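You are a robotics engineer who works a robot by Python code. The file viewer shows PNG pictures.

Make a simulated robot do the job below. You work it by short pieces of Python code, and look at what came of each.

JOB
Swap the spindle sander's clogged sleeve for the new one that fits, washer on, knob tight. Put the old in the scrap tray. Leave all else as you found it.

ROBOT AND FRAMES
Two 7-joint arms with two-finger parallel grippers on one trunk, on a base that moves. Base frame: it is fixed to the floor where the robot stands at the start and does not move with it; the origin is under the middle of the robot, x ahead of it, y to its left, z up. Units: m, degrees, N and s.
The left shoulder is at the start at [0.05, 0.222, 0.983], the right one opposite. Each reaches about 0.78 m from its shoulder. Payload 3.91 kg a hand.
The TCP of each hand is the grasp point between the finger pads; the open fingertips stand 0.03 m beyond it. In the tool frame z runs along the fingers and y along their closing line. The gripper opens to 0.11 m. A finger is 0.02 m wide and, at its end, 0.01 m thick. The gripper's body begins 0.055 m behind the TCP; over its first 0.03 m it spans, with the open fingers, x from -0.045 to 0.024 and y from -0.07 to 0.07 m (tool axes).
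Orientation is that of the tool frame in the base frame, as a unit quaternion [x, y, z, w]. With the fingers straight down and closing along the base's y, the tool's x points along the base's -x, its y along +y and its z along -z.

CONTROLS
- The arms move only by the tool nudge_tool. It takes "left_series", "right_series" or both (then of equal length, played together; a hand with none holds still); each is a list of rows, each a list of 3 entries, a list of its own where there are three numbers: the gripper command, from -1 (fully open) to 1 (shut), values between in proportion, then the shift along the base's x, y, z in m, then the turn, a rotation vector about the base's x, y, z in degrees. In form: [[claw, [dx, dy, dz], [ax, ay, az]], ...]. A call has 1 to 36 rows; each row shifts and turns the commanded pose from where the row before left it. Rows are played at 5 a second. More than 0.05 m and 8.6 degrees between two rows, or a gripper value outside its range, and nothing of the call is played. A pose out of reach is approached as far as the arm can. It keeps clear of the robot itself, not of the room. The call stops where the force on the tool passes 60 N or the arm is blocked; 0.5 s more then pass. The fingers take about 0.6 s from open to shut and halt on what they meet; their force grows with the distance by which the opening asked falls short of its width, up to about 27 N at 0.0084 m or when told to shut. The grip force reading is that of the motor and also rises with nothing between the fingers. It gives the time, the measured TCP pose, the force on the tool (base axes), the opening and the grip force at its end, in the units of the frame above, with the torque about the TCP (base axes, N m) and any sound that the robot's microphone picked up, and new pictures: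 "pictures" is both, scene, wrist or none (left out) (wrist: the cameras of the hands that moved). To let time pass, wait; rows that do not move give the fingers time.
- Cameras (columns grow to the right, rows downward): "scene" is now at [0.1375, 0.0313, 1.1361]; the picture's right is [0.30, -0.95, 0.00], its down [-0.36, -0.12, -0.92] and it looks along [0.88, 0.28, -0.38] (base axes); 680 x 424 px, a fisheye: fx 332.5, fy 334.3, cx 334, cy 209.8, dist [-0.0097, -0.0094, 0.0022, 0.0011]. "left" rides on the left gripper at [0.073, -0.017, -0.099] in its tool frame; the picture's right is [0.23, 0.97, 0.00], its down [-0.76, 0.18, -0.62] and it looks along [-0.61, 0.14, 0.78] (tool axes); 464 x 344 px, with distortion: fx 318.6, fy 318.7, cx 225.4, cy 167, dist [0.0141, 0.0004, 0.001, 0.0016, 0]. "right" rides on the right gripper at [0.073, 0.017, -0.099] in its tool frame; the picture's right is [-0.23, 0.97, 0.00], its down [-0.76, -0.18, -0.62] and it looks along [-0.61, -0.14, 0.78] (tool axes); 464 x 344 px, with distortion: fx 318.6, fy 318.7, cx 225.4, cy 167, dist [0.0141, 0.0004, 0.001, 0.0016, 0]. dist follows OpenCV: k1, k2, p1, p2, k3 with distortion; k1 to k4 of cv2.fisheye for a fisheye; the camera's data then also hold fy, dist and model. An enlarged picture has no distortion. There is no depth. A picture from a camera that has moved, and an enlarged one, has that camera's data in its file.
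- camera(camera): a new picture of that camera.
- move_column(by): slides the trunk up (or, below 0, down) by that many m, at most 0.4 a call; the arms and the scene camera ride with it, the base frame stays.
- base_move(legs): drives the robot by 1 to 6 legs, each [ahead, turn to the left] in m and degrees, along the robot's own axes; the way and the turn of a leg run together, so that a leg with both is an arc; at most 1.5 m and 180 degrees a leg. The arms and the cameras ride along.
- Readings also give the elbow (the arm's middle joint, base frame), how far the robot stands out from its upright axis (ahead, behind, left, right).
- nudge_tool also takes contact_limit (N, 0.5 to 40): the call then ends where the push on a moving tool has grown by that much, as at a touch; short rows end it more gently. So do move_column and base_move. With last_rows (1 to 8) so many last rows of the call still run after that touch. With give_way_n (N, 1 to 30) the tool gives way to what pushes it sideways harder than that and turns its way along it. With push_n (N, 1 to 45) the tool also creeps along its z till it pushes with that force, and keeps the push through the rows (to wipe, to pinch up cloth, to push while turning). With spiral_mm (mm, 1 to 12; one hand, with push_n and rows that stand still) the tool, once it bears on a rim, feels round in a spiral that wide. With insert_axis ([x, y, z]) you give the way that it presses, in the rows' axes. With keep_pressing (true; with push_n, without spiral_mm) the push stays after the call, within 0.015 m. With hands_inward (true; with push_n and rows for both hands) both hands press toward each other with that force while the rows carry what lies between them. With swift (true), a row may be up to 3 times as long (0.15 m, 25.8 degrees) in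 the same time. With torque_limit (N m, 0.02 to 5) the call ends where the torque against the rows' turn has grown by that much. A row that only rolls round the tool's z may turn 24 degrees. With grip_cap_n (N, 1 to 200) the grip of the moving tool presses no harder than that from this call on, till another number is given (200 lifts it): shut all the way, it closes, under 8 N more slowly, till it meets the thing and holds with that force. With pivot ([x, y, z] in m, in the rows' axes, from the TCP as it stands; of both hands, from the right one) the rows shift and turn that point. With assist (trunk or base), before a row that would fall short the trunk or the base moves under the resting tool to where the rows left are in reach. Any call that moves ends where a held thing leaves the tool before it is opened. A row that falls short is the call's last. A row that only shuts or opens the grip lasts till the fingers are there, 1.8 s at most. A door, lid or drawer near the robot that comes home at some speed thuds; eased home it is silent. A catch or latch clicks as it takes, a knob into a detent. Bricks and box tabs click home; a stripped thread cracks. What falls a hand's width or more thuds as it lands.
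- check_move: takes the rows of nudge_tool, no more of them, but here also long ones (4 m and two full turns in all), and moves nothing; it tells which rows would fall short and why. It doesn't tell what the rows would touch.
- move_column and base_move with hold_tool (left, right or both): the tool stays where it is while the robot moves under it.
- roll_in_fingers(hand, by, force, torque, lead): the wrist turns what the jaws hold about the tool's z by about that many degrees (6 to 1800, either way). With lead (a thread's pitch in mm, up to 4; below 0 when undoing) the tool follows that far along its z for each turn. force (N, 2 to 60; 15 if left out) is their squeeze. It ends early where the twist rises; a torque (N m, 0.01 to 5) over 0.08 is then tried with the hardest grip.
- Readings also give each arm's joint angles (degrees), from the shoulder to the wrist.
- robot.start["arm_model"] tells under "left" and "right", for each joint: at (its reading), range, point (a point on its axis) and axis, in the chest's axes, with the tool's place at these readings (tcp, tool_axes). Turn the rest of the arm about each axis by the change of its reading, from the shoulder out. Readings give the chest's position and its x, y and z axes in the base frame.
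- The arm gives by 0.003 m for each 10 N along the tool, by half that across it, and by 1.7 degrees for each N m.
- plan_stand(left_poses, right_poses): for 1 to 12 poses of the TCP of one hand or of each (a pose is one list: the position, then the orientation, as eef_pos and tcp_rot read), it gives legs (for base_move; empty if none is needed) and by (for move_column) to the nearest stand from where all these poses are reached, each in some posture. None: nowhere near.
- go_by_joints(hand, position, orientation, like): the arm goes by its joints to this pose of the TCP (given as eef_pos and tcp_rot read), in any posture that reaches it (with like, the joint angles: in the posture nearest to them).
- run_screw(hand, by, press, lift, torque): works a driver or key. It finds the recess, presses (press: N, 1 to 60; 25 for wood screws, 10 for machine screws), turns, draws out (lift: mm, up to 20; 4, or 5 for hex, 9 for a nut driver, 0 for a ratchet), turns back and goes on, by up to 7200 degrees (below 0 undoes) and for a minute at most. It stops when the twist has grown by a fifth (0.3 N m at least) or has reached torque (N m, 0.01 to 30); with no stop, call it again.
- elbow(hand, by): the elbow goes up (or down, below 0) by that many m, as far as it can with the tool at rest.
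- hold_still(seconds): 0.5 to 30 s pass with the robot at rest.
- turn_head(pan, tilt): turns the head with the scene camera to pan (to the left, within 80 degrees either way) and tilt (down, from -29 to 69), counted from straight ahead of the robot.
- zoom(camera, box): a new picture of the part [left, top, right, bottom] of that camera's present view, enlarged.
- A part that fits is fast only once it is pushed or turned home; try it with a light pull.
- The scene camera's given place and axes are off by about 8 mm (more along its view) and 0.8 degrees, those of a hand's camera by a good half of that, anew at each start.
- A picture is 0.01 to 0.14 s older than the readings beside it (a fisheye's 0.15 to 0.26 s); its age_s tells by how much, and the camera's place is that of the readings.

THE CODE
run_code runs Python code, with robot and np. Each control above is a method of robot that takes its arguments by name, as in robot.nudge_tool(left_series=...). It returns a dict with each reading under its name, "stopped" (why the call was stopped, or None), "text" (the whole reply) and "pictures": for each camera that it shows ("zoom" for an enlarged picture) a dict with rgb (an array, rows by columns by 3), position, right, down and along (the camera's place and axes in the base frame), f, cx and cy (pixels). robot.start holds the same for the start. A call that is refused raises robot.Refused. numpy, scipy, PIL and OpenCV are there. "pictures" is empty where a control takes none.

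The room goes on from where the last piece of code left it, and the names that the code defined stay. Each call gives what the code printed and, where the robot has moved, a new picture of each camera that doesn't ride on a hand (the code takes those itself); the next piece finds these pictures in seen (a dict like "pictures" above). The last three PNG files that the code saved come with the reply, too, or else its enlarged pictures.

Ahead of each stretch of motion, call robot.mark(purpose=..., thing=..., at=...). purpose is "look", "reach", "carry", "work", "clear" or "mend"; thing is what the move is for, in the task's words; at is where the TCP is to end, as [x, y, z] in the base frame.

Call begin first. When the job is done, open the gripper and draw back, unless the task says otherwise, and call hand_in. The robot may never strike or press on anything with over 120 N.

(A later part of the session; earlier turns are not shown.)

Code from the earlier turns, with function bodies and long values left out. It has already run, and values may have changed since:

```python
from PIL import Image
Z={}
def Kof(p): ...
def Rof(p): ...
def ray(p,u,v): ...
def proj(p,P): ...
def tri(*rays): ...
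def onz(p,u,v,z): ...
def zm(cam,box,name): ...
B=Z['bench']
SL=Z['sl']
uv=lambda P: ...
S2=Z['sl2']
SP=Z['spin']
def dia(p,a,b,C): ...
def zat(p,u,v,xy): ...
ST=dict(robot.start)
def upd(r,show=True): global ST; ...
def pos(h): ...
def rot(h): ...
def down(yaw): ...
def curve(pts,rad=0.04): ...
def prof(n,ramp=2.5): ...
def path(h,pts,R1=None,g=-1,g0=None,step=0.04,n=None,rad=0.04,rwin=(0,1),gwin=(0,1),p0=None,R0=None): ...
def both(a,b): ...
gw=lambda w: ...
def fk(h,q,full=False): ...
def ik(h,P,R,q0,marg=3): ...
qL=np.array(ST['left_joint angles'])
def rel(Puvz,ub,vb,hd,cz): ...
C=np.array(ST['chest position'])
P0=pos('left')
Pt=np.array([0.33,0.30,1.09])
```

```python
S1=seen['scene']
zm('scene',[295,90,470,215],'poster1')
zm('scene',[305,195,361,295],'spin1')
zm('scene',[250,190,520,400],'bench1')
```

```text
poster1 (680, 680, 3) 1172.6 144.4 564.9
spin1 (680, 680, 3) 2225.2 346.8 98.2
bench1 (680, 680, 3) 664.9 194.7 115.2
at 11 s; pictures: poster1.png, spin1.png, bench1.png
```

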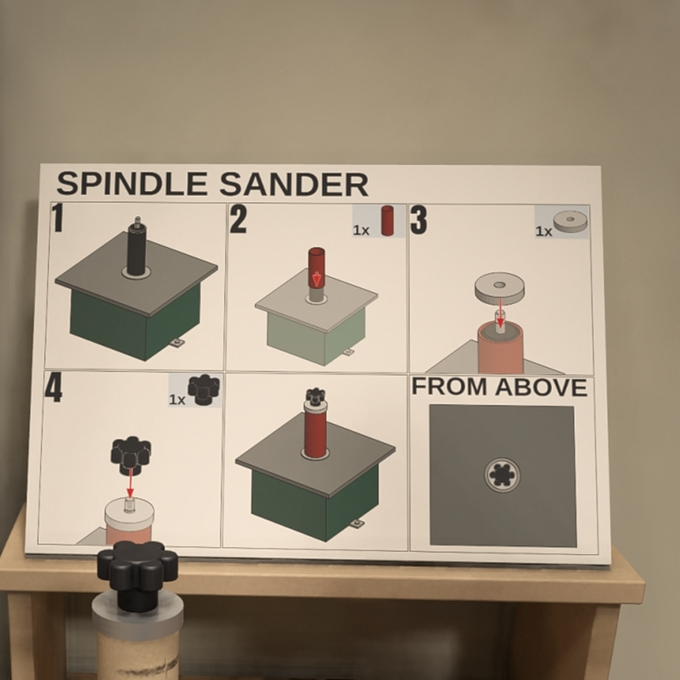

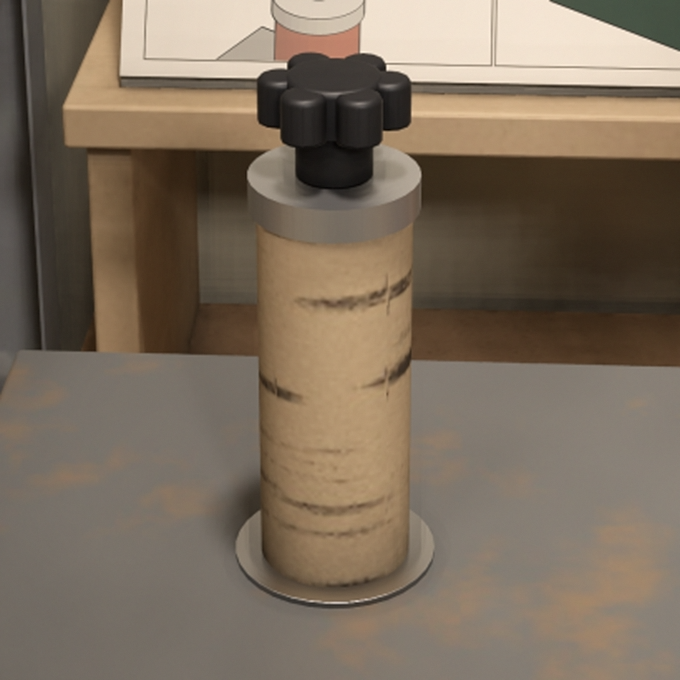

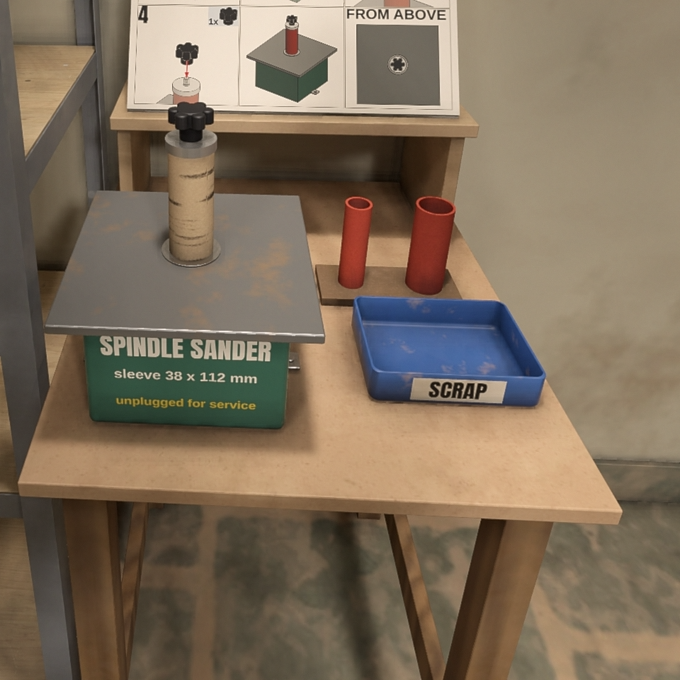

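```python
B1=Z['bench1'];SP1=Z['spin1']
for n,a,b in (('FR',(612,445),(622,513)),('FL',(21,421),(18,483)),('tabFL',(47,263),(46,325)),('tabFR',(321,271),(324,335)),('riserFR',(466,101),(478,125)),('thick',(425,174),(434,204))):
    P,e=tri(ray(B,*a),ray(B1,*b));print(n,P,uv(P),e)
print(tri(ray(SP,335,577),ray(SP1,335,551)),tri(ray(SP,335,189),ray(SP1,334.5,176)))
robot.mark(purpose='reach',thing='spindle sander',at=[0.475,0.415,1.09])
r=upd(robot.base_move(legs=[[0.25,16.5]]))
S2p=r['pictures']['scene']
```

```text
FR [ 0.6157 -0.1912  0.7141] [ 0.536  -0.3582  0.7141] [0.0005, 0.0005]
FL [0.4906 0.309  0.7072] [0.5582 0.1569 0.7072] [0.0003, 0.0003]
tabFL [0.5341 0.2921 0.8515] [0.5951 0.1284 0.8515] [0.0002, 0.0002]
tabFR [0.595  0.0634 0.8509] [ 0.5885 -0.1082  0.8509] [0.0003, 0.0003]
riserFR [ 0.9697 -0.0734  0.907 ] [ 0.9089 -0.3458  0.907 ] [0.0005, 0.0005]
thick [ 0.8852 -0.0305  0.8332] [ 0.8401 -0.2807  0.8332] [0.0009, 0.0009]
(array([0.676 , 0.2074, 0.8532]), [0.0, 0.0]) (array([0.6755, 0.207 , 0.9774]), [0.0001, 0.0001])
time_s: 13.1
left_eef_pos: [0.4815, 0.4205, 1.0899]
left_tcp_rot: [0.03, 1.0, -0.002, 0.002]
left_contact_force: [-0.2, -0.2, -0.8]
left_ft_torque: [-0.01, 0.01, 0.02]
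left_grip_width: 0.0829
left_grasp_force: 0.2
left_joint angles: [140.0, 68.0, -107.4, 114.2, 119.3, -108.7, 28.3]
left_elbow: [0.2428, 0.5467, 1.1737]
right_eef_pos: [0.6831, -0.0302, 1.149]
right_tcp_rot: [-0.244, 0.97, 0.0, 0.001]
right_contact_force: [0.0, 1.0, 0.0]
right_ft_torque: [0.02, 0.02, -0.01]
right_grip_width: 0.0871
right_grasp_force: 0.1
right_joint angles: [135.3, 40.7, -102.0, 93.4, -54.7, 105.9, -137.3]
right_elbow: [0.5776, -0.2834, 1.2488]
trunk travel left (down, up): [-0.324, 0.158]
robot x, y, heading: [0.2493, 0.0384, 17.1]
stands out: [0.442, 0.293, 0.558, 0.469]
chest position: [0.2522, 0.0376, 1.0818]
chest axes: [[0.9575, 0.2884, -0.0002], [-0.2884, 0.9575, 0.0], [0.0002, 0.0, 1.0]]
head pan, tilt: [17.8, 22.5]
at 13 s; pictures: scene
```

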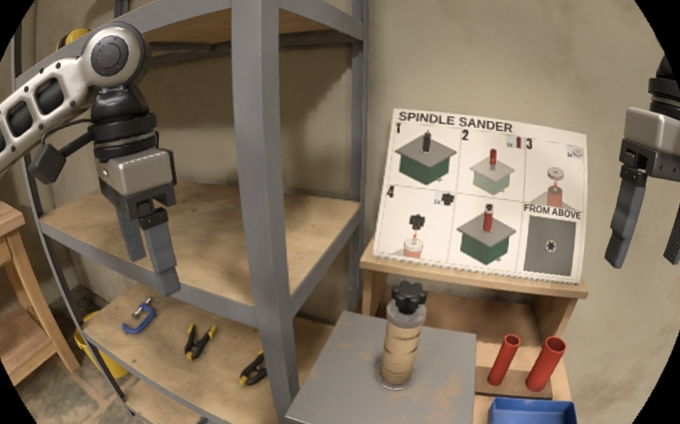

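```python
zm('scene',[355,275,455,395],'spin2')
robot.mark(purpose='look',thing='spindle, sleeves and scrap tray',at=pos('left').tolist())
r=upd(robot.turn_head(pan=-6,tilt=42),False)
S3=r['pictures']['scene'];print({k:v for k,v in S3.items() if k!='rgb'})
c=proj(S3,[0.676,0.207,0.93])[0];print(c)
zm('scene',[c[0]-65,c[1]-70,c[0]+65,c[1]+60],'spin3')
c=proj(S3,[0.84,-0.02,0.76])[0];print(c)
zm('scene',[c[0]-75,c[1]-70,c[0]+75,c[1]+80],'tray3')
R1=robot.camera(camera='right')['pictures']['right'];L1=robot.camera(camera='left')['pictures']['left']
```

```text
spin2 (680, 680, 3) 1479.1 -26.9 -292.9
{'position': array([0.3806, 0.066 , 1.202 ]), 'right': array([ 0.1869, -0.9824,  0.    ]), 'down': array([-0.6572, -0.125 , -0.7433]), 'along': array([ 0.7302,  0.1389, -0.6689]), 'f': 332.5, 'cx': 334.0, 'cy': 209.8, 'fy': 334.3, 'dist': array([-0.0097, -0.0094,  0.0022,  0.0011]), 'model': 'fisheye', 'age_s': 0.228}
[268.50821343 202.22463401]
spin3 (680, 680, 3) 1612.3 682.1 406.9
[423.09959799 229.45244362]
tray3 (680, 680, 3) 1315.5 -56.0 226.7
at 14 s; pictures: scene, spin2.png, spin3.png, tray3.png
```

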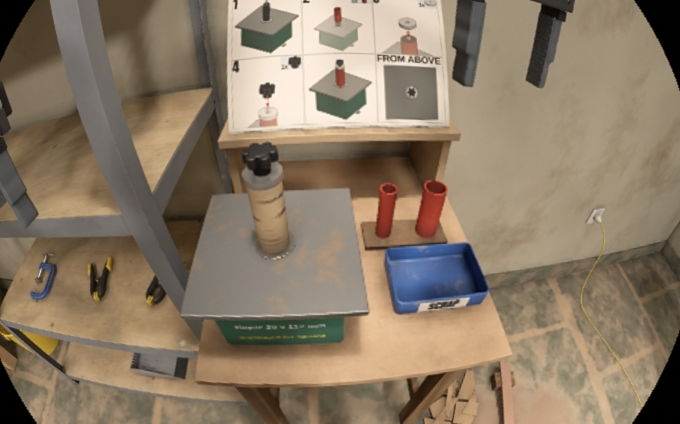

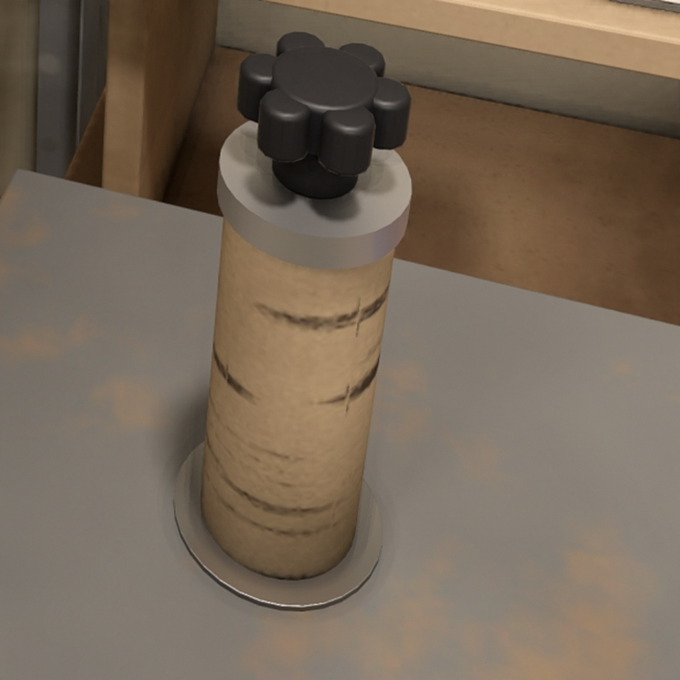

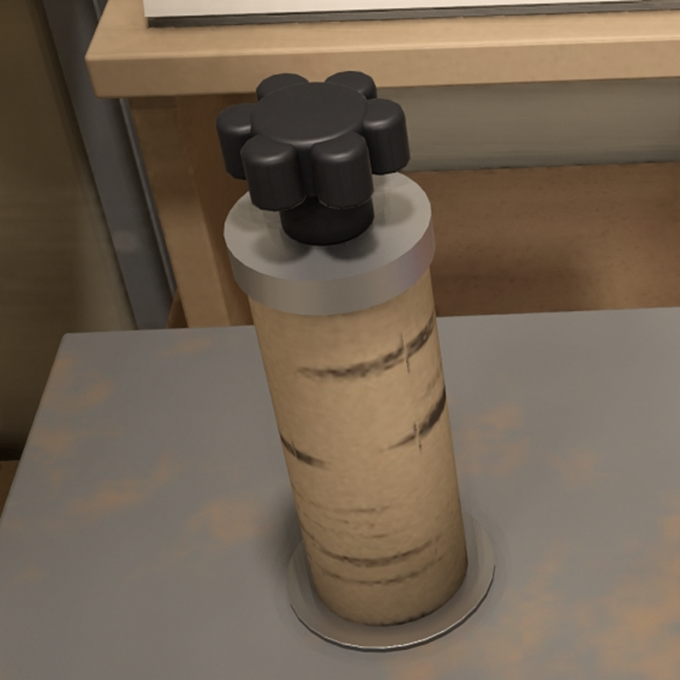

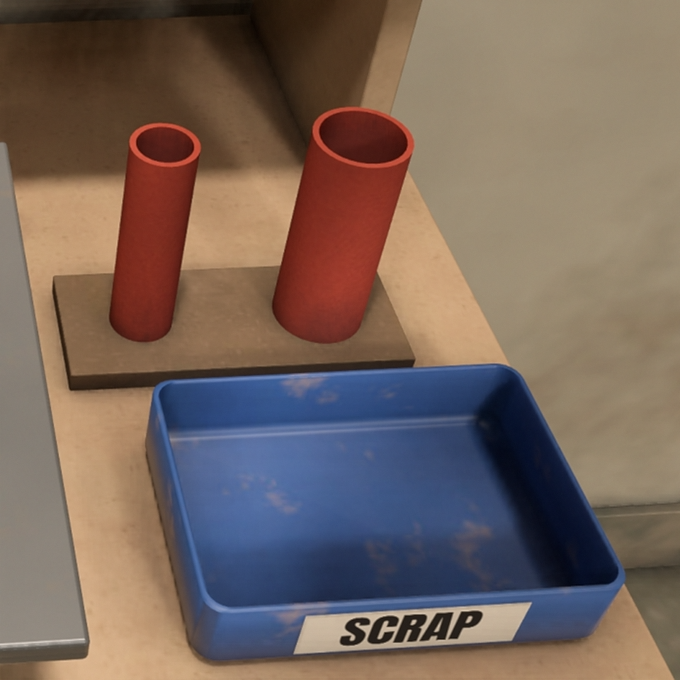

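```python
SP2=Z['spin2'];SP3=Z['spin3'];T3=Z['tray3']
print('knob top',tri(ray(SP,335,88),ray(SP1,334,75),ray(SP2,325,78),ray(SP3,310,115)))
print('washer top',tri(ray(SP,335,189),ray(SP1,334.5,176),ray(SP2,315,177),ray(SP3,328,224)))
print('foot',tri(ray(SP,335,577),ray(SP1,335,551),ray(SP2,278,519),ray(SP3,391,570)))
print('thick top',tri(ray(S2,495,175),ray(B1,434,204),ray(T3,363.5,137.5)))
print('thick foot',tri(ray(S2,445,500),ray(T3,318,311)))
print('tray BL',tri(ray(SL,129,348),ray(T3,156,381)),'FR',tri(ray(SL,600,508),ray(T3,624,582)))
Image.fromarray(R1['rgb']).resize((928,688),Image.LANCZOS).save('R1.png')
Image.fromarray(L1['rgb']).resize((928,688),Image.LANCZOS).save('L1.png')
```

```text
knob top (array([0.6774, 0.208 , 1.0065]), [0.0006, 0.0005, 0.0008, 0.0012])
washer top (array([0.6751, 0.2072, 0.9776]), [0.0004, 0.0002, 0.0008, 0.0011])
foot (array([0.6769, 0.2079, 0.8527]), [0.0002, 0.0002, 0.0007, 0.0009])
thick top (array([ 0.8699, -0.0302,  0.8396]), [0.0015, 0.0023, 0.0011])
thick foot (array([ 0.8698, -0.0317,  0.729 ]), [0.0003, 0.0003])
tray BL (array([0.7899, 0.0459, 0.749 ]), [0.0004, 0.0004]) FR (array([ 0.7131, -0.1398,  0.7566]), [0.0004, 0.0004])
at 14 s; pictures: R1.png, L1.png
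```

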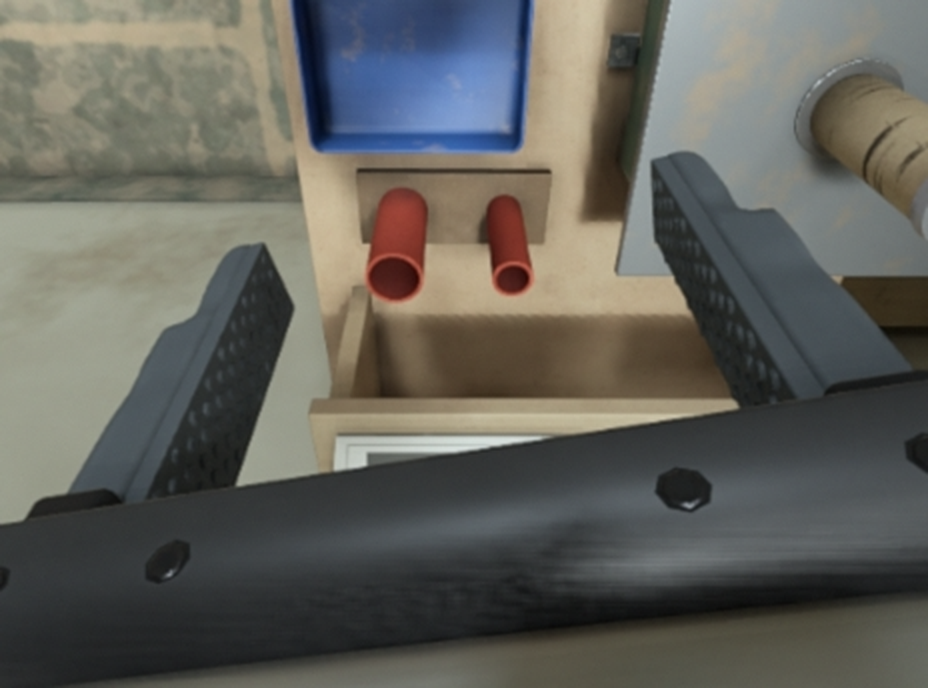

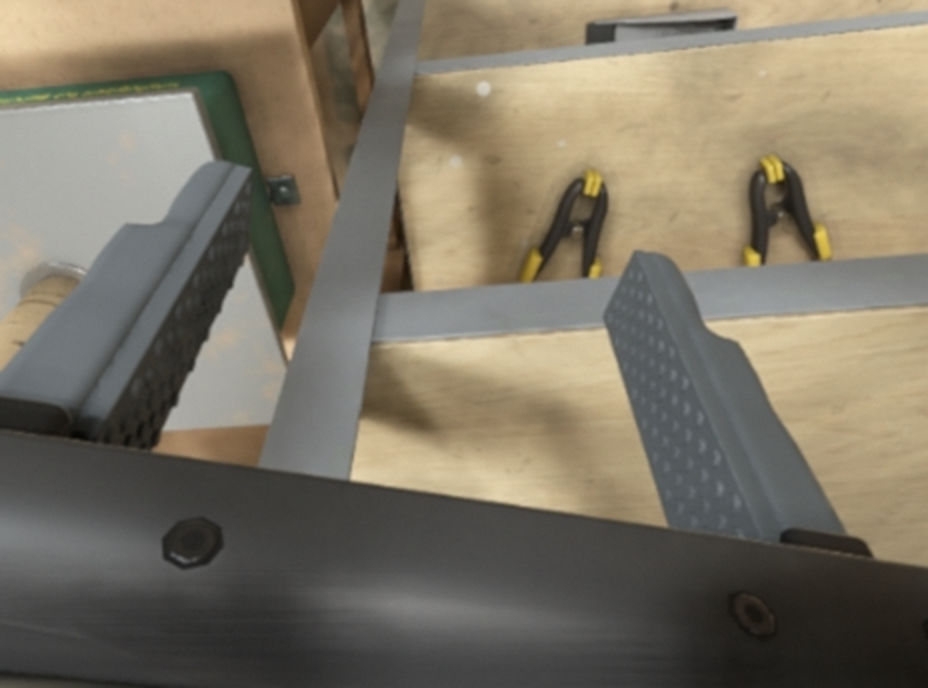

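```python
def hx(r1,r2):
    (o1,d1),(o2,d2)=r1,r2; t=np.linalg.solve(np.c_[d1[:2],-d2[:2]],(o2-o1)[:2]); return np.r_[(o1+t[0]*d1)[:2],0].round(3)
for a,b in (((240,200),(190,150)),((278,200),(156,150)),((259,200),(173,150))):
    P=hx(ray(S2p,*a),ray(L1,*b));print(P,uv(P))
# lobes
for n,px in dict(l=(238,124),fl=(270,150),fr=(342,146),r=(385,113),br=(352,82),bl=(281,84)).items():
    P=onz(SP3,*px,1.0055)-onz(SP3,310,115,1.0065);print(n,np.degrees(np.arctan2(P[1],P[0])).round(0),np.linalg.norm(P[:2]).round(4))
print('thick',tri(ray(T3,363.5,137.5),ray(R1,197.7,139)),'thin',tri(ray(T3,165,144),ray(R1,256,139)))
K=np.array([0.677,0.208,1.006])
l=path('left',[[0.53,0.27,1.09],[K[0],K[1],1.075]],R1=down(-12),g=gw(0.07),g0=gw(0.083),rad=0.09)
print(len(l),robot.check_move(left_series=l)['text'])
```

```text
[0.609 0.404 0.   ] [0.6987 0.2144 0.    ]
[0.634 0.364 0.   ] [0.7113 0.1689 0.    ]
[0.622 0.385 0.   ] [0.7057 0.1925 0.    ]
l 108.0 0.0161
fl 163.0 0.0145
fr -131.0 0.0144
r -71.0 0.0167
br -13.0 0.0175
bl 43.0 0.018
thick (array([ 0.8802, -0.0261,  0.8368]), [0.0079, 0.0079]) thin (array([0.8571, 0.0607, 0.8379]), [0.0068, 0.0068])
11 every row is in reach
at 14 s; pictures: scene
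```

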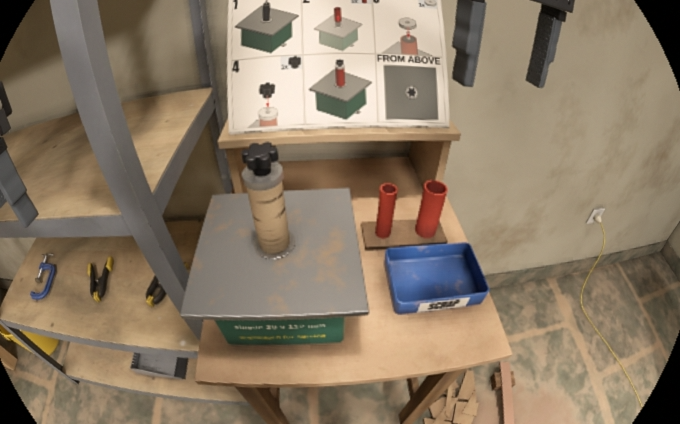

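```python
def go(left=None,right=None,show=True,**kw):
    a={}
    if left is not None:a['left_series']=left
    if right is not None:a['right_series']=right
    t=robot.check_move(**a)['text']
    if 'every row is in reach' not in t or 'short' in t: print('NOT MOVED:',t); return None
    r=upd(robot.nudge_tool(**a,**kw),False)
    if show: brief(r)
    return r
def brief(r):
    for ln in r['text'].split('\n'):
        if not ln.startswith(('trunk','stands','chest','head','robot x')): print(ln)
    print('stopped:',r['stopped'])
l=path('left',[[0.525,0.215,1.09],[K[0],K[1],1.065]],R1=down(-13),g=gw(0.07),g0=gw(0.083),rad=0.09)
robot.mark(purpose='reach',thing='knob',at=[K[0],K[1],1.012])
r=go(left=l,pictures='both')
L2=r['pictures']['left'];S4=r['pictures']['scene']
c=proj(S4,[K[0],K[1],1.02])[0]
zm('scene',[c[0]-55,c[1]-55,c[0]+55,c[1]+55],'s4')
c=proj(L2,[K[0],K[1],1.02])[0];print(c)
zm('left',[c[0]-120,c[1]-90,c[0]+120,c[1]+90],'l2')
Image.fromarray(Z['l2']['rgb']).resize((928,696),Image.LANCZOS).save('l2.png')
```

```text
time_s: 17.0
left_eef_pos: [0.6782, 0.2086, 1.0648]
left_tcp_rot: [0.11, 0.994, 0.0, 0.0]
left_contact_force: [0.2, -0.1, -0.1]
left_ft_torque: [0.0, -0.02, 0.01]
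left_grip_width: 0.0699
left_grasp_force: 0.2
left_joint angles: [122.5, 15.1, -104.4, 78.7, 121.7, -91.8, 30.6]
left_elbow: [0.4601, 0.3941, 1.2355]
right_eef_pos: [0.6835, -0.03, 1.1491]
right_tcp_rot: [-0.244, 0.97, 0.001, 0.002]
right_contact_force: [0.3, -0.3, -0.9]
right_ft_torque: [-0.01, 0.01, 0.03]
right_grip_width: 0.0871
right_grasp_force: 0.0
right_joint angles: [135.3, 40.8, -102.0, 93.5, -54.7, 105.8, -137.3]
right_elbow: [0.5803, -0.2832, 1.2483]
left joints allow a turn about the tool's z of: [210.0, -160.0]
stopped: None
s4 (680, 680, 3) 1807.7 791.3 752.5
[224.71591055 104.3825488 ]
l2 (348, 464, 3) 617.1 233.7 294.8
at 17 s; pictures: scene, s4.png, l2.png
```

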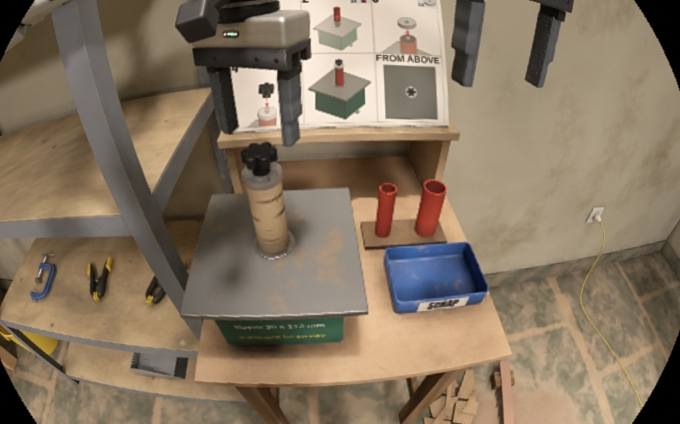

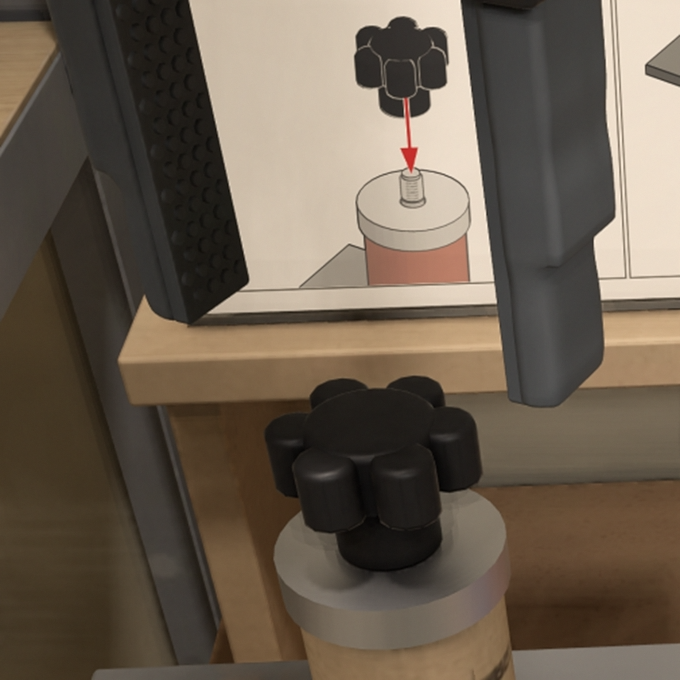

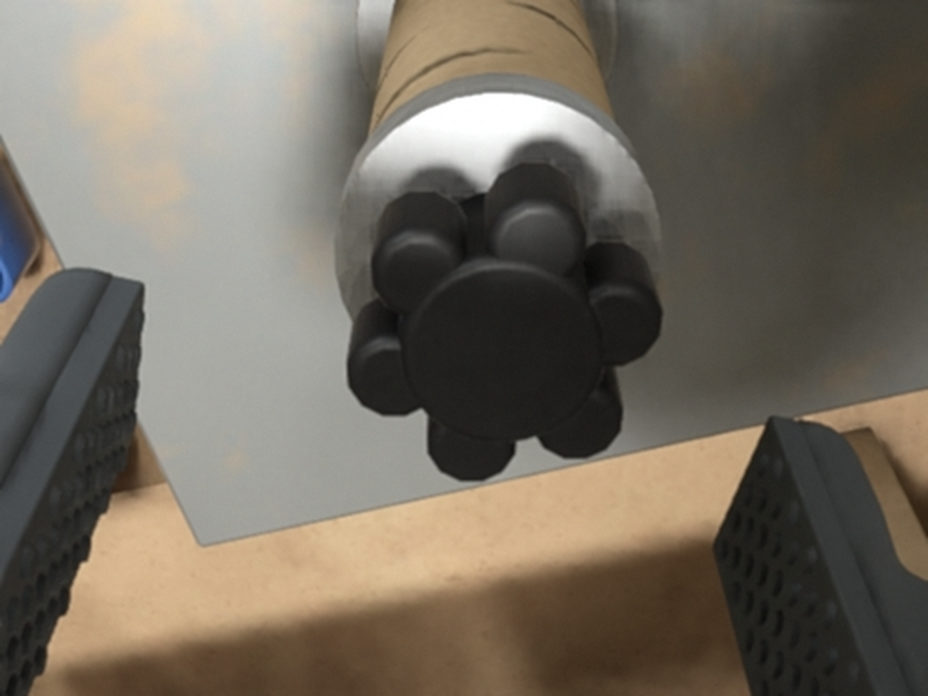

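```python
def tp(h,p): return pos(h)+rot(h).apply(p)
w=ST['left_grip_width']/2
l2=Z['l2'];s4=Z['s4']
cs={'-y near':(0.01,-w,0.03),'-y far':(-0.01,-w,0.03),'+y near':(0.01,w,0.03),'+y far':(-0.01,w,0.03)}
for n,p in cs.items(): print(n,(proj(l2,tp('left',p))[0]*2+0.5).round(0),proj(s4,tp('left',p))[0].round(0))
print('knob raw',tri(ray(l2,251,175.5),ray(s4,370,423)))
print('washer raw',tri(ray(l2,249.5,123),ray(s4,391,548)))
print('left only at z',onz(l2,251,175.5,1.006))
```

```text
-y near [185. 277.] [485. 354.]
-y far [171. 428.] [538. 306.]
+y near [774. 400.] [174. 283.]
+y far [716. 533.] [236. 240.]
knob raw (array([0.6875, 0.214 , 1.    ]), [0.0006, 0.0006])
washer raw (array([0.6846, 0.2136, 0.9697]), [0.0001, 0.0001])
left only at z [0.6848 0.2134 1.006 ]
at 17 s; pictures: none, as the robot has not moved
```

```python
def cl(u,v): return ((u+18.5-0.5)/2,(v-8.5-0.5)/2)
def csn(u,v): return (u-19,v-42.5)
print('knob',tri(ray(l2,*cl(502,351)),ray(s4,*csn(370,423))))
print('washer',tri(ray(l2,*cl(499,246)),ray(s4,*csn(391,548))))
for z in (1.000,1.006,1.012,1.018): print(z,onz(l2,*cl(502,351),z),onz(s4,*csn(370,423),z), dia(l2,(167.5,123),(330.5,123),onz(l2,*cl(499,246),z-0.029)),dia(s4,(274,560),(508,537),onz(s4,*csn(391,548),z-0.029)))
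Kc=onz(l2,251,175.5,1.008)
for px in ((415,268),(535,240),(622,322),(581,418),(472,441),(390,373)):
    P=onz(l2,px[0]/2,px[1]/2,1.007)-Kc;print(np.degrees(np.arctan2(P[1],P[0])).round(0)%60,np.linalg.norm(P[:2]).round(4))
```

```text
knob (array([0.6802, 0.2147, 1.0135]), [0.001, 0.001])
washer (array([0.6778, 0.2146, 0.9846]), [0.0016, 0.0016])
1.0 [0.6865 0.2162 1.    ] [0.7027 0.2246 1.    ] 0.05286551090636213 0.052171913591959024
1.006 [0.6834 0.2159 1.006 ] [0.6931 0.2199 1.006 ] 0.051225051309724504 0.050820027433313576
1.012 [0.6803 0.2156 1.012 ] [0.6836 0.2152 1.012 ] 0.04958352720274308 0.049472713291513704
1.018 [0.6773 0.2152 1.018 ] [0.6741 0.2105 1.018 ] 0.0479420040906868 0.04812082707505926
45.0 0.0168
46.0 0.0164
44.0 0.0171
46.0 0.0164
45.0 0.0158
44.0 0.0164
at 17 s; pictures: none, as the robot has not moved
```

```python
K=np.array([0.679,0.2147,1.015])
robot.mark(purpose='reach',thing='knob',at=[K[0],K[1],1.024])
l=path('left',[[K[0],K[1],1.024]],R1=down(-15),g=gw(0.056),g0=gw(0.07),n=5)
r=go(left=l,show=False);print(r['stopped'],pos('left'),r['left_contact_force'])
r=go(left=[[1,[0,0,0],[0,0,0]]]*3,grip_cap_n=15,pictures='wrist')
c=proj(S4,[K[0],K[1],1.0])[0]
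zm('scene',[c[0]-50,c[1]-50,c[0]+50,c[1]+50],'s5')
L3=r['pictures']['left']
Image.fromarray(L3['rgb']).resize((928,688),Image.LANCZOS).save('l3.png')
```

```text
None [0.6782 0.2147 1.0243] [1.3, -0.6, -0.4]
time_s: 20.2
left_eef_pos: [0.6778, 0.2146, 1.0236]
left_tcp_rot: [0.131, 0.991, 0.002, 0.0]
left_contact_force: [2.3, 2.7, -0.9]
left_mean force: [0.76, 1.5, 0.23]
left_ft_torque: [0.0, 0.01, -0.03]
left_grip_width: 0.0383
left_grasp_force: 13.4
left_joint angles: [119.6, 17.1, -106.7, 83.6, 118.7, -86.9, 29.6]
left_elbow: [0.4617, 0.404, 1.2209]
right_eef_pos: [0.6846, -0.0309, 1.149]
right_tcp_rot: [-0.244, 0.97, 0.0, 0.001]
right_contact_force: [0.0, 0.0, 0.8]
right_mean force: [0.11, -0.15, -0.18]
right_ft_torque: [0.01, -0.01, -0.01]
right_grip_width: 0.0871
right_grasp_force: 0.0
right_joint angles: [135.3, 40.7, -102.0, 93.4, -54.7, 105.9, -137.3]
right_elbow: [0.5803, -0.2832, 1.2483]
left joints allow a turn about the tool's z of: [200.0, -160.0]
stopped: None
s5 (680, 680, 3) 2015.9 850.1 706.0
at 20 s; pictures: scene, s5.png, l3.png
```

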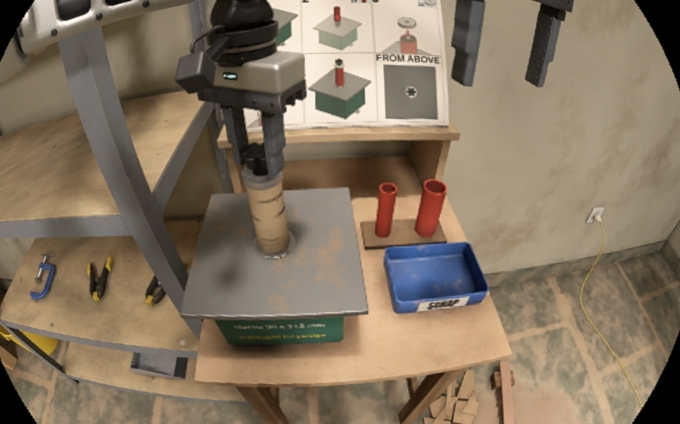

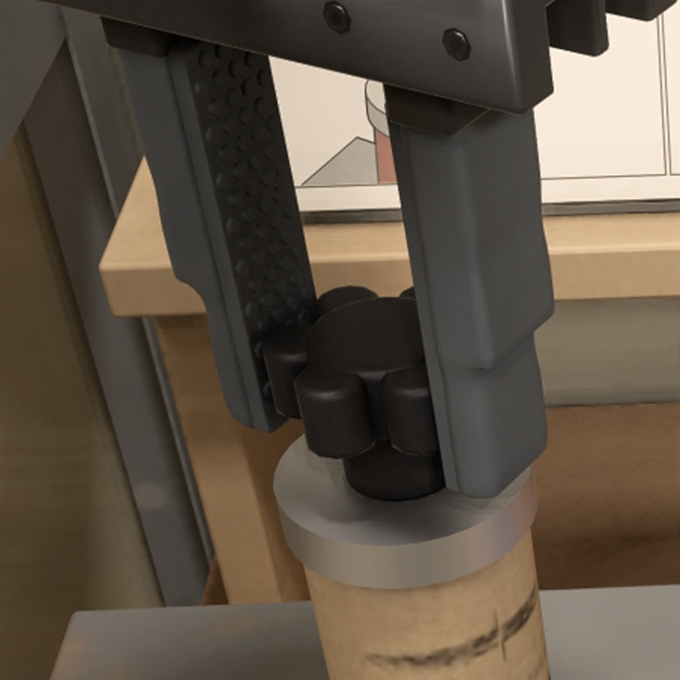

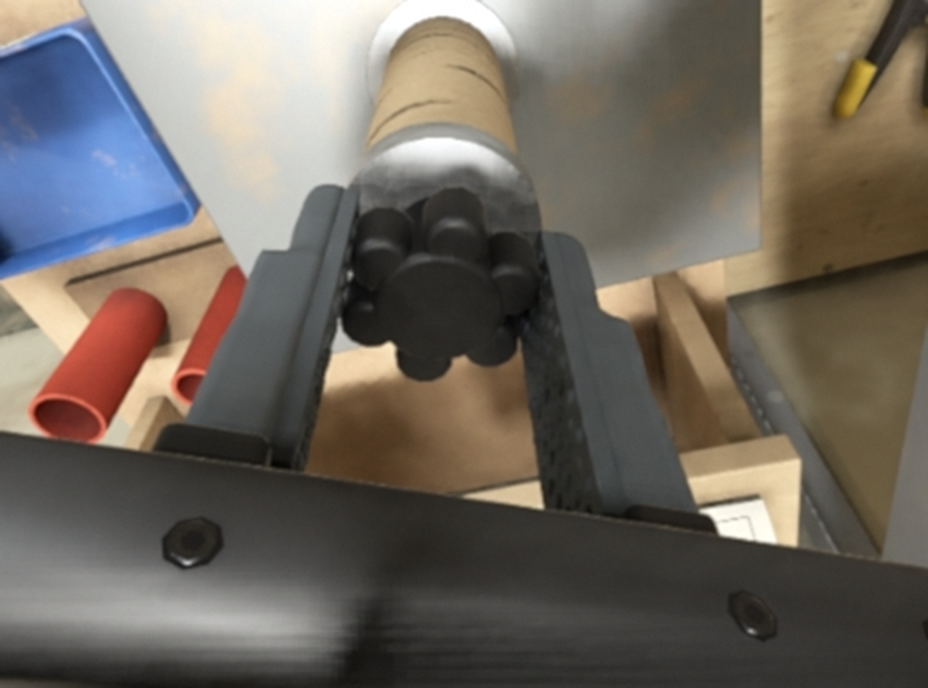

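```python
print('knob in tool',rot('left').inv().apply(onz(L3,(441+10-0.5)/2,(306-4.5-0.5)/2,1.015)-pos('left')))
robot.mark(purpose='work',thing='knob',at=pos('left').tolist())
rows=[[1,[0,0,0],[0,0,0]]]+[[1,[0,0,a/360*0.0015],[0,0,a]] for a in (3,4,5,6,8,10,12,12)]
r=go(left=rows,grip_cap_n=200,torque_limit=1.2,pictures='wrist')
zm('scene',[c[0]-50,c[1]-50,c[0]+50,c[1]+50],'s6')
Image.fromarray(r['pictures']['left']['rgb']).resize((928,688),Image.LANCZOS).save('l4.png')
```

```text
knob in tool [-0.00057653  0.00053403  0.00860189]
time_s: 22.5
left_eef_pos: [0.6776, 0.2134, 1.0247]
left_tcp_rot: [-0.381, 0.925, 0.001, 0.0]
left_contact_force: [1.1, -3.5, 1.0]
left_ft_torque: [0.08, -0.05, -0.05]
left_grip_width: 0.0378
left_grasp_force: 26.8
left_joint angles: [126.0, 14.3, -115.9, 83.1, 126.8, -81.4, 85.7]
left_elbow: [0.4545, 0.3878, 1.2499]
right_eef_pos: [0.6857, -0.03, 1.149]
right_tcp_rot: [-0.244, 0.97, 0.001, 0.001]
right_contact_force: [-0.5, 0.1, -0.4]
right_ft_torque: [0.0, 0.01, 0.03]
right_grip_width: 0.0871
right_grasp_force: 0.1
right_joint angles: [135.3, 40.7, -102.0, 93.3, -54.6, 106.0, -137.4]
right_elbow: [0.578, -0.2831, 1.2499]
left joints allow a turn about the tool's z of: [260.0, -100.0]
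stopped: None
s6 (680, 680, 3) 2015.9 850.1 706.0
at 22 s; pictures: scene, s6.png, l4.png
```

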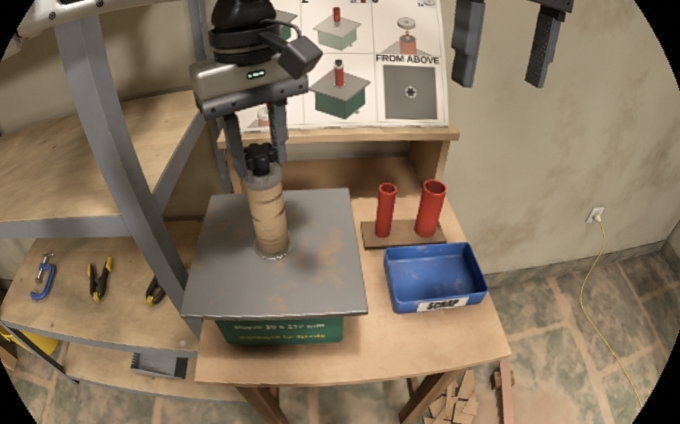

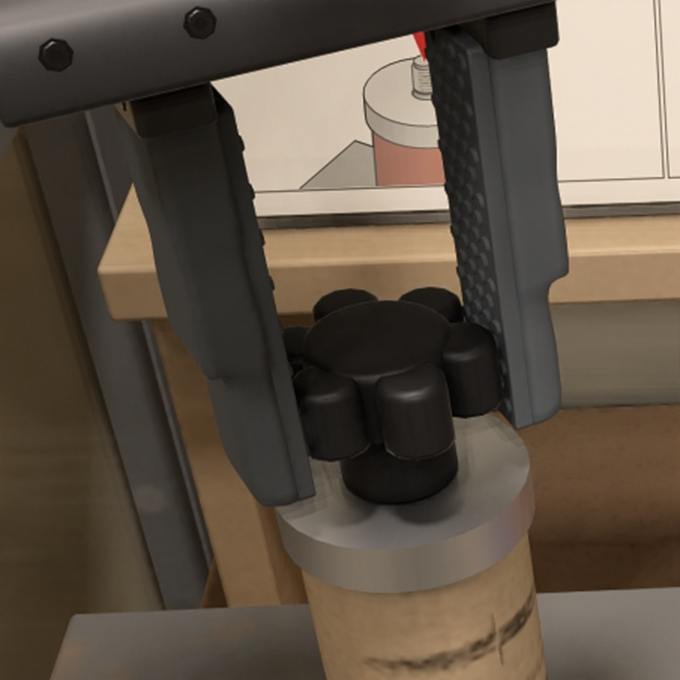

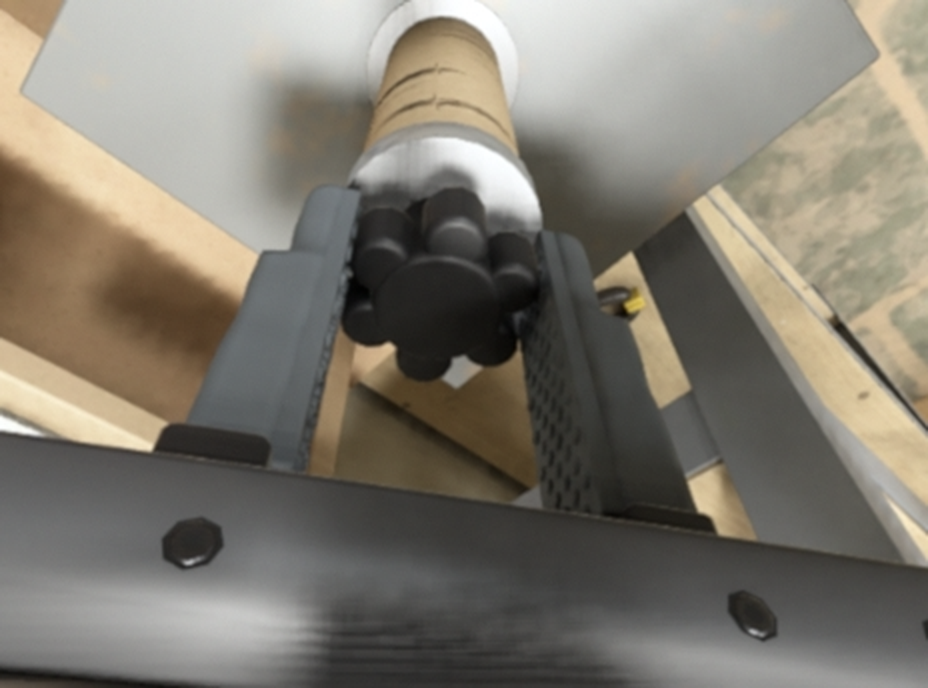

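```python
robot.mark(purpose='work',thing='knob',at=(pos('left')+[0,0,0.008]).tolist())
r=upd(robot.roll_in_fingers(hand='left',by=-1800,force=15,lead=-1.5),False);brief(r)
zm('scene',[c[0]-50,c[1]-50,c[0]+50,c[1]+50],'s7')
Image.fromarray(robot.camera(camera='left')['pictures']['left']['rgb']).resize((928,688),Image.LANCZOS).save('l5.png')
```

```text
time_s: 91.1
left_eef_pos: [0.6802, 0.2148, 1.0297]
left_tcp_rot: [0.871, -0.491, 0.001, 0.009]
left_contact_force: [-0.6, -0.4, -0.1]
left_mean force: [-0.07, 0.36, 0.09]
left_ft_torque: [0.01, -0.02, 0.01]
left_grip_width: 0.0583
left_grasp_force: 0.1
left_joint angles: [92.4, 15.0, -66.0, 81.6, 89.6, -114.3, 171.6]
left_elbow: [0.4969, 0.402, 1.1038]
right_eef_pos: [0.6854, -0.0296, 1.1493]
right_tcp_rot: [-0.244, 0.97, 0.0, 0.001]
right_contact_force: [-0.6, -0.3, 0.8]
right_mean force: [0.0, -0.19, -0.34]
right_ft_torque: [0.01, 0.03, -0.02]
right_grip_width: 0.0871
right_grasp_force: 0.1
right_joint angles: [135.5, 40.5, -101.9, 92.9, -54.5, 106.3, -137.5]
right_elbow: [0.5779, -0.2823, 1.2467]
fingers rolled: -980.0
strokes: 6
stopped: None
s7 (680, 680, 3) 2015.9 850.1 706.0
at 91 s; pictures: scene, s7.png, l5.png
```

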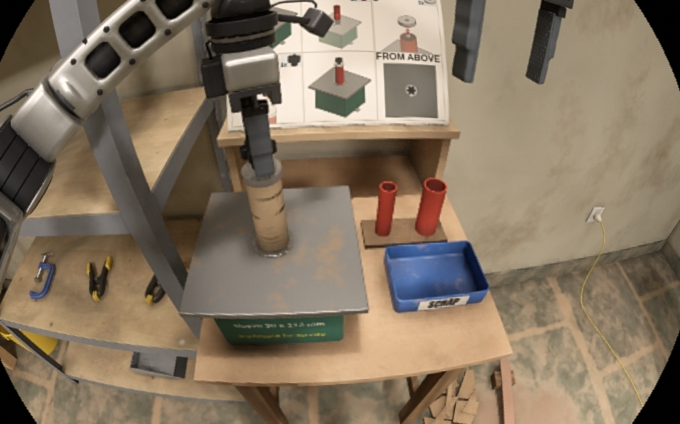

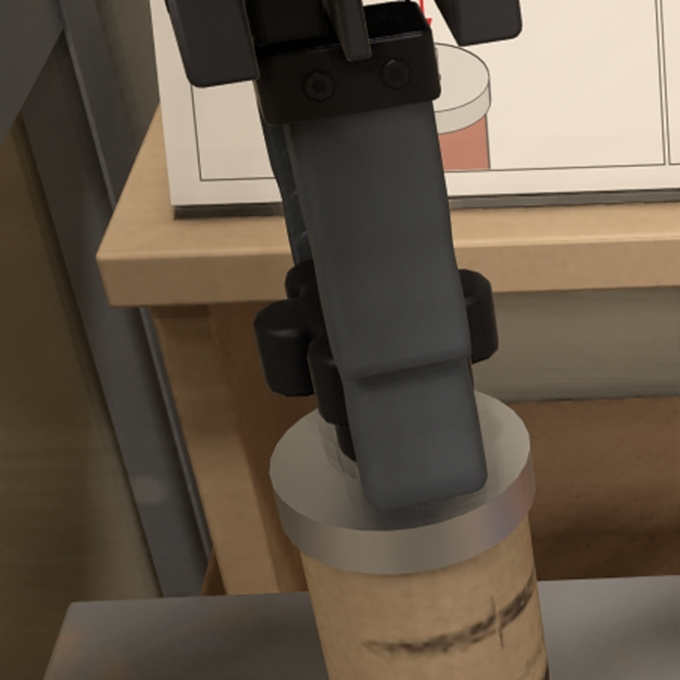

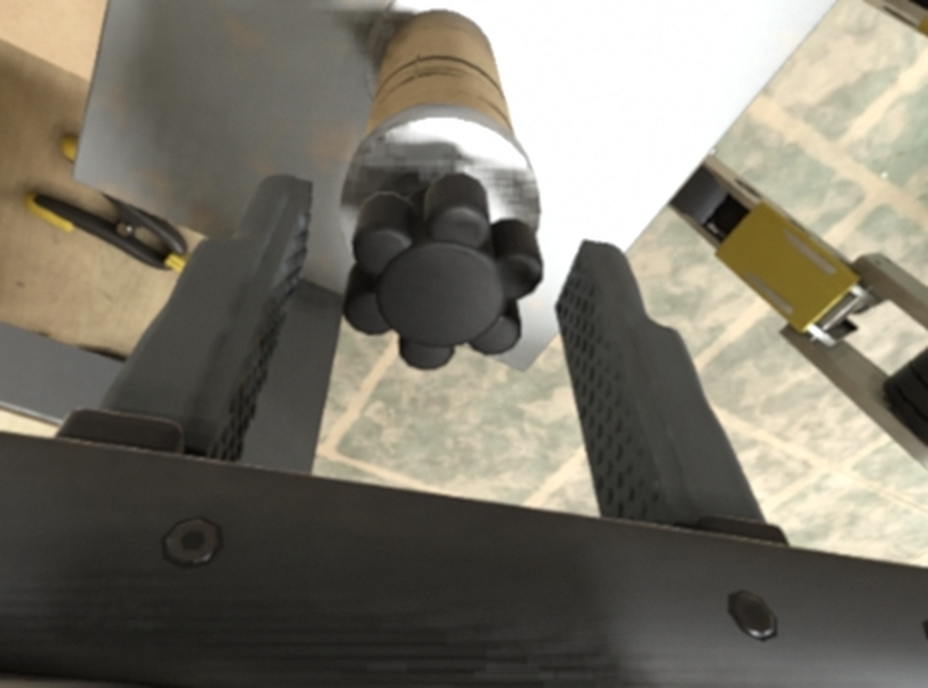

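```python
def yaw(h):
    x=rot(h).as_matrix()[:,0]; return float(np.degrees(np.arctan2(-x[1],-x[0])))
def big(name,k=2):
    a=Z[name]['rgb'];Image.fromarray(a).resize((a.shape[1]*k,a.shape[0]*k),Image.BICUBIC).save(name+'.png')
zm('left',[150,40,300,200],'lk1');big('lk1');PO={'lk1':(pos('left'),rot('left'))}
y0=yaw('left');print(y0)
# first row also levels the hand
R1_=down(y0-8);rv=np.degrees((R1_*rot('left').inv()).as_rotvec())
g=gw(0.058)
rows=[[g,[-0.001,-0.0005,0],rv.tolist()]]+[[g,[0,0,0],[0,0,-a]] for a in [16]+[23]*8+[20,12]]
robot.mark(purpose='work',thing='knob',at=pos('left').tolist())
r=go(left=rows)
print(yaw('left'))
zm('left',[150,40,300,200],'lk2');big('lk2');PO['lk2']=(pos('left'),rot('left'))
zm('scene',[c[0]-50,c[1]-50,c[0]+50,c[1]+50],'s8')
```

```text
lk1 (348, 464, 3) 693.7 233.0 276.0
121.18281738721537
time_s: 93.9
left_eef_pos: [0.6783, 0.2152, 1.0305]
left_tcp_rot: [0.861, 0.509, -0.002, 0.001]
left_contact_force: [0.1, -0.1, -0.5]
left_ft_torque: [0.01, -0.04, 0.02]
left_grip_width: 0.0583
left_grasp_force: 0.1
left_joint angles: [104.3, 17.9, -83.0, 81.9, 102.4, -103.0, -69.3]
left_elbow: [0.4831, 0.4176, 1.1544]
right_eef_pos: [0.6854, -0.0297, 1.1494]
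right_tcp_rot: [-0.244, 0.97, 0.0, 0.001]
right_contact_force: [0.1, -0.9, 0.3]
right_ft_torque: [0.01, 0.01, 0.04]
right_grip_width: 0.0871
right_grasp_force: 0.1
right_joint angles: [135.6, 40.4, -101.8, 92.7, -54.4, 106.5, -137.5]
right_elbow: [0.5791, -0.282, 1.2439]
left joints allow a turn about the tool's z of: [100.0, -270.0]
stopped: None
-118.81908908351419
lk2 (348, 464, 3) 693.7 233.0 276.0
s8 (680, 680, 3) 2015.9 850.1 706.0
at 94 s; pictures: scene, lk1.png, lk2.png, s8.png
```

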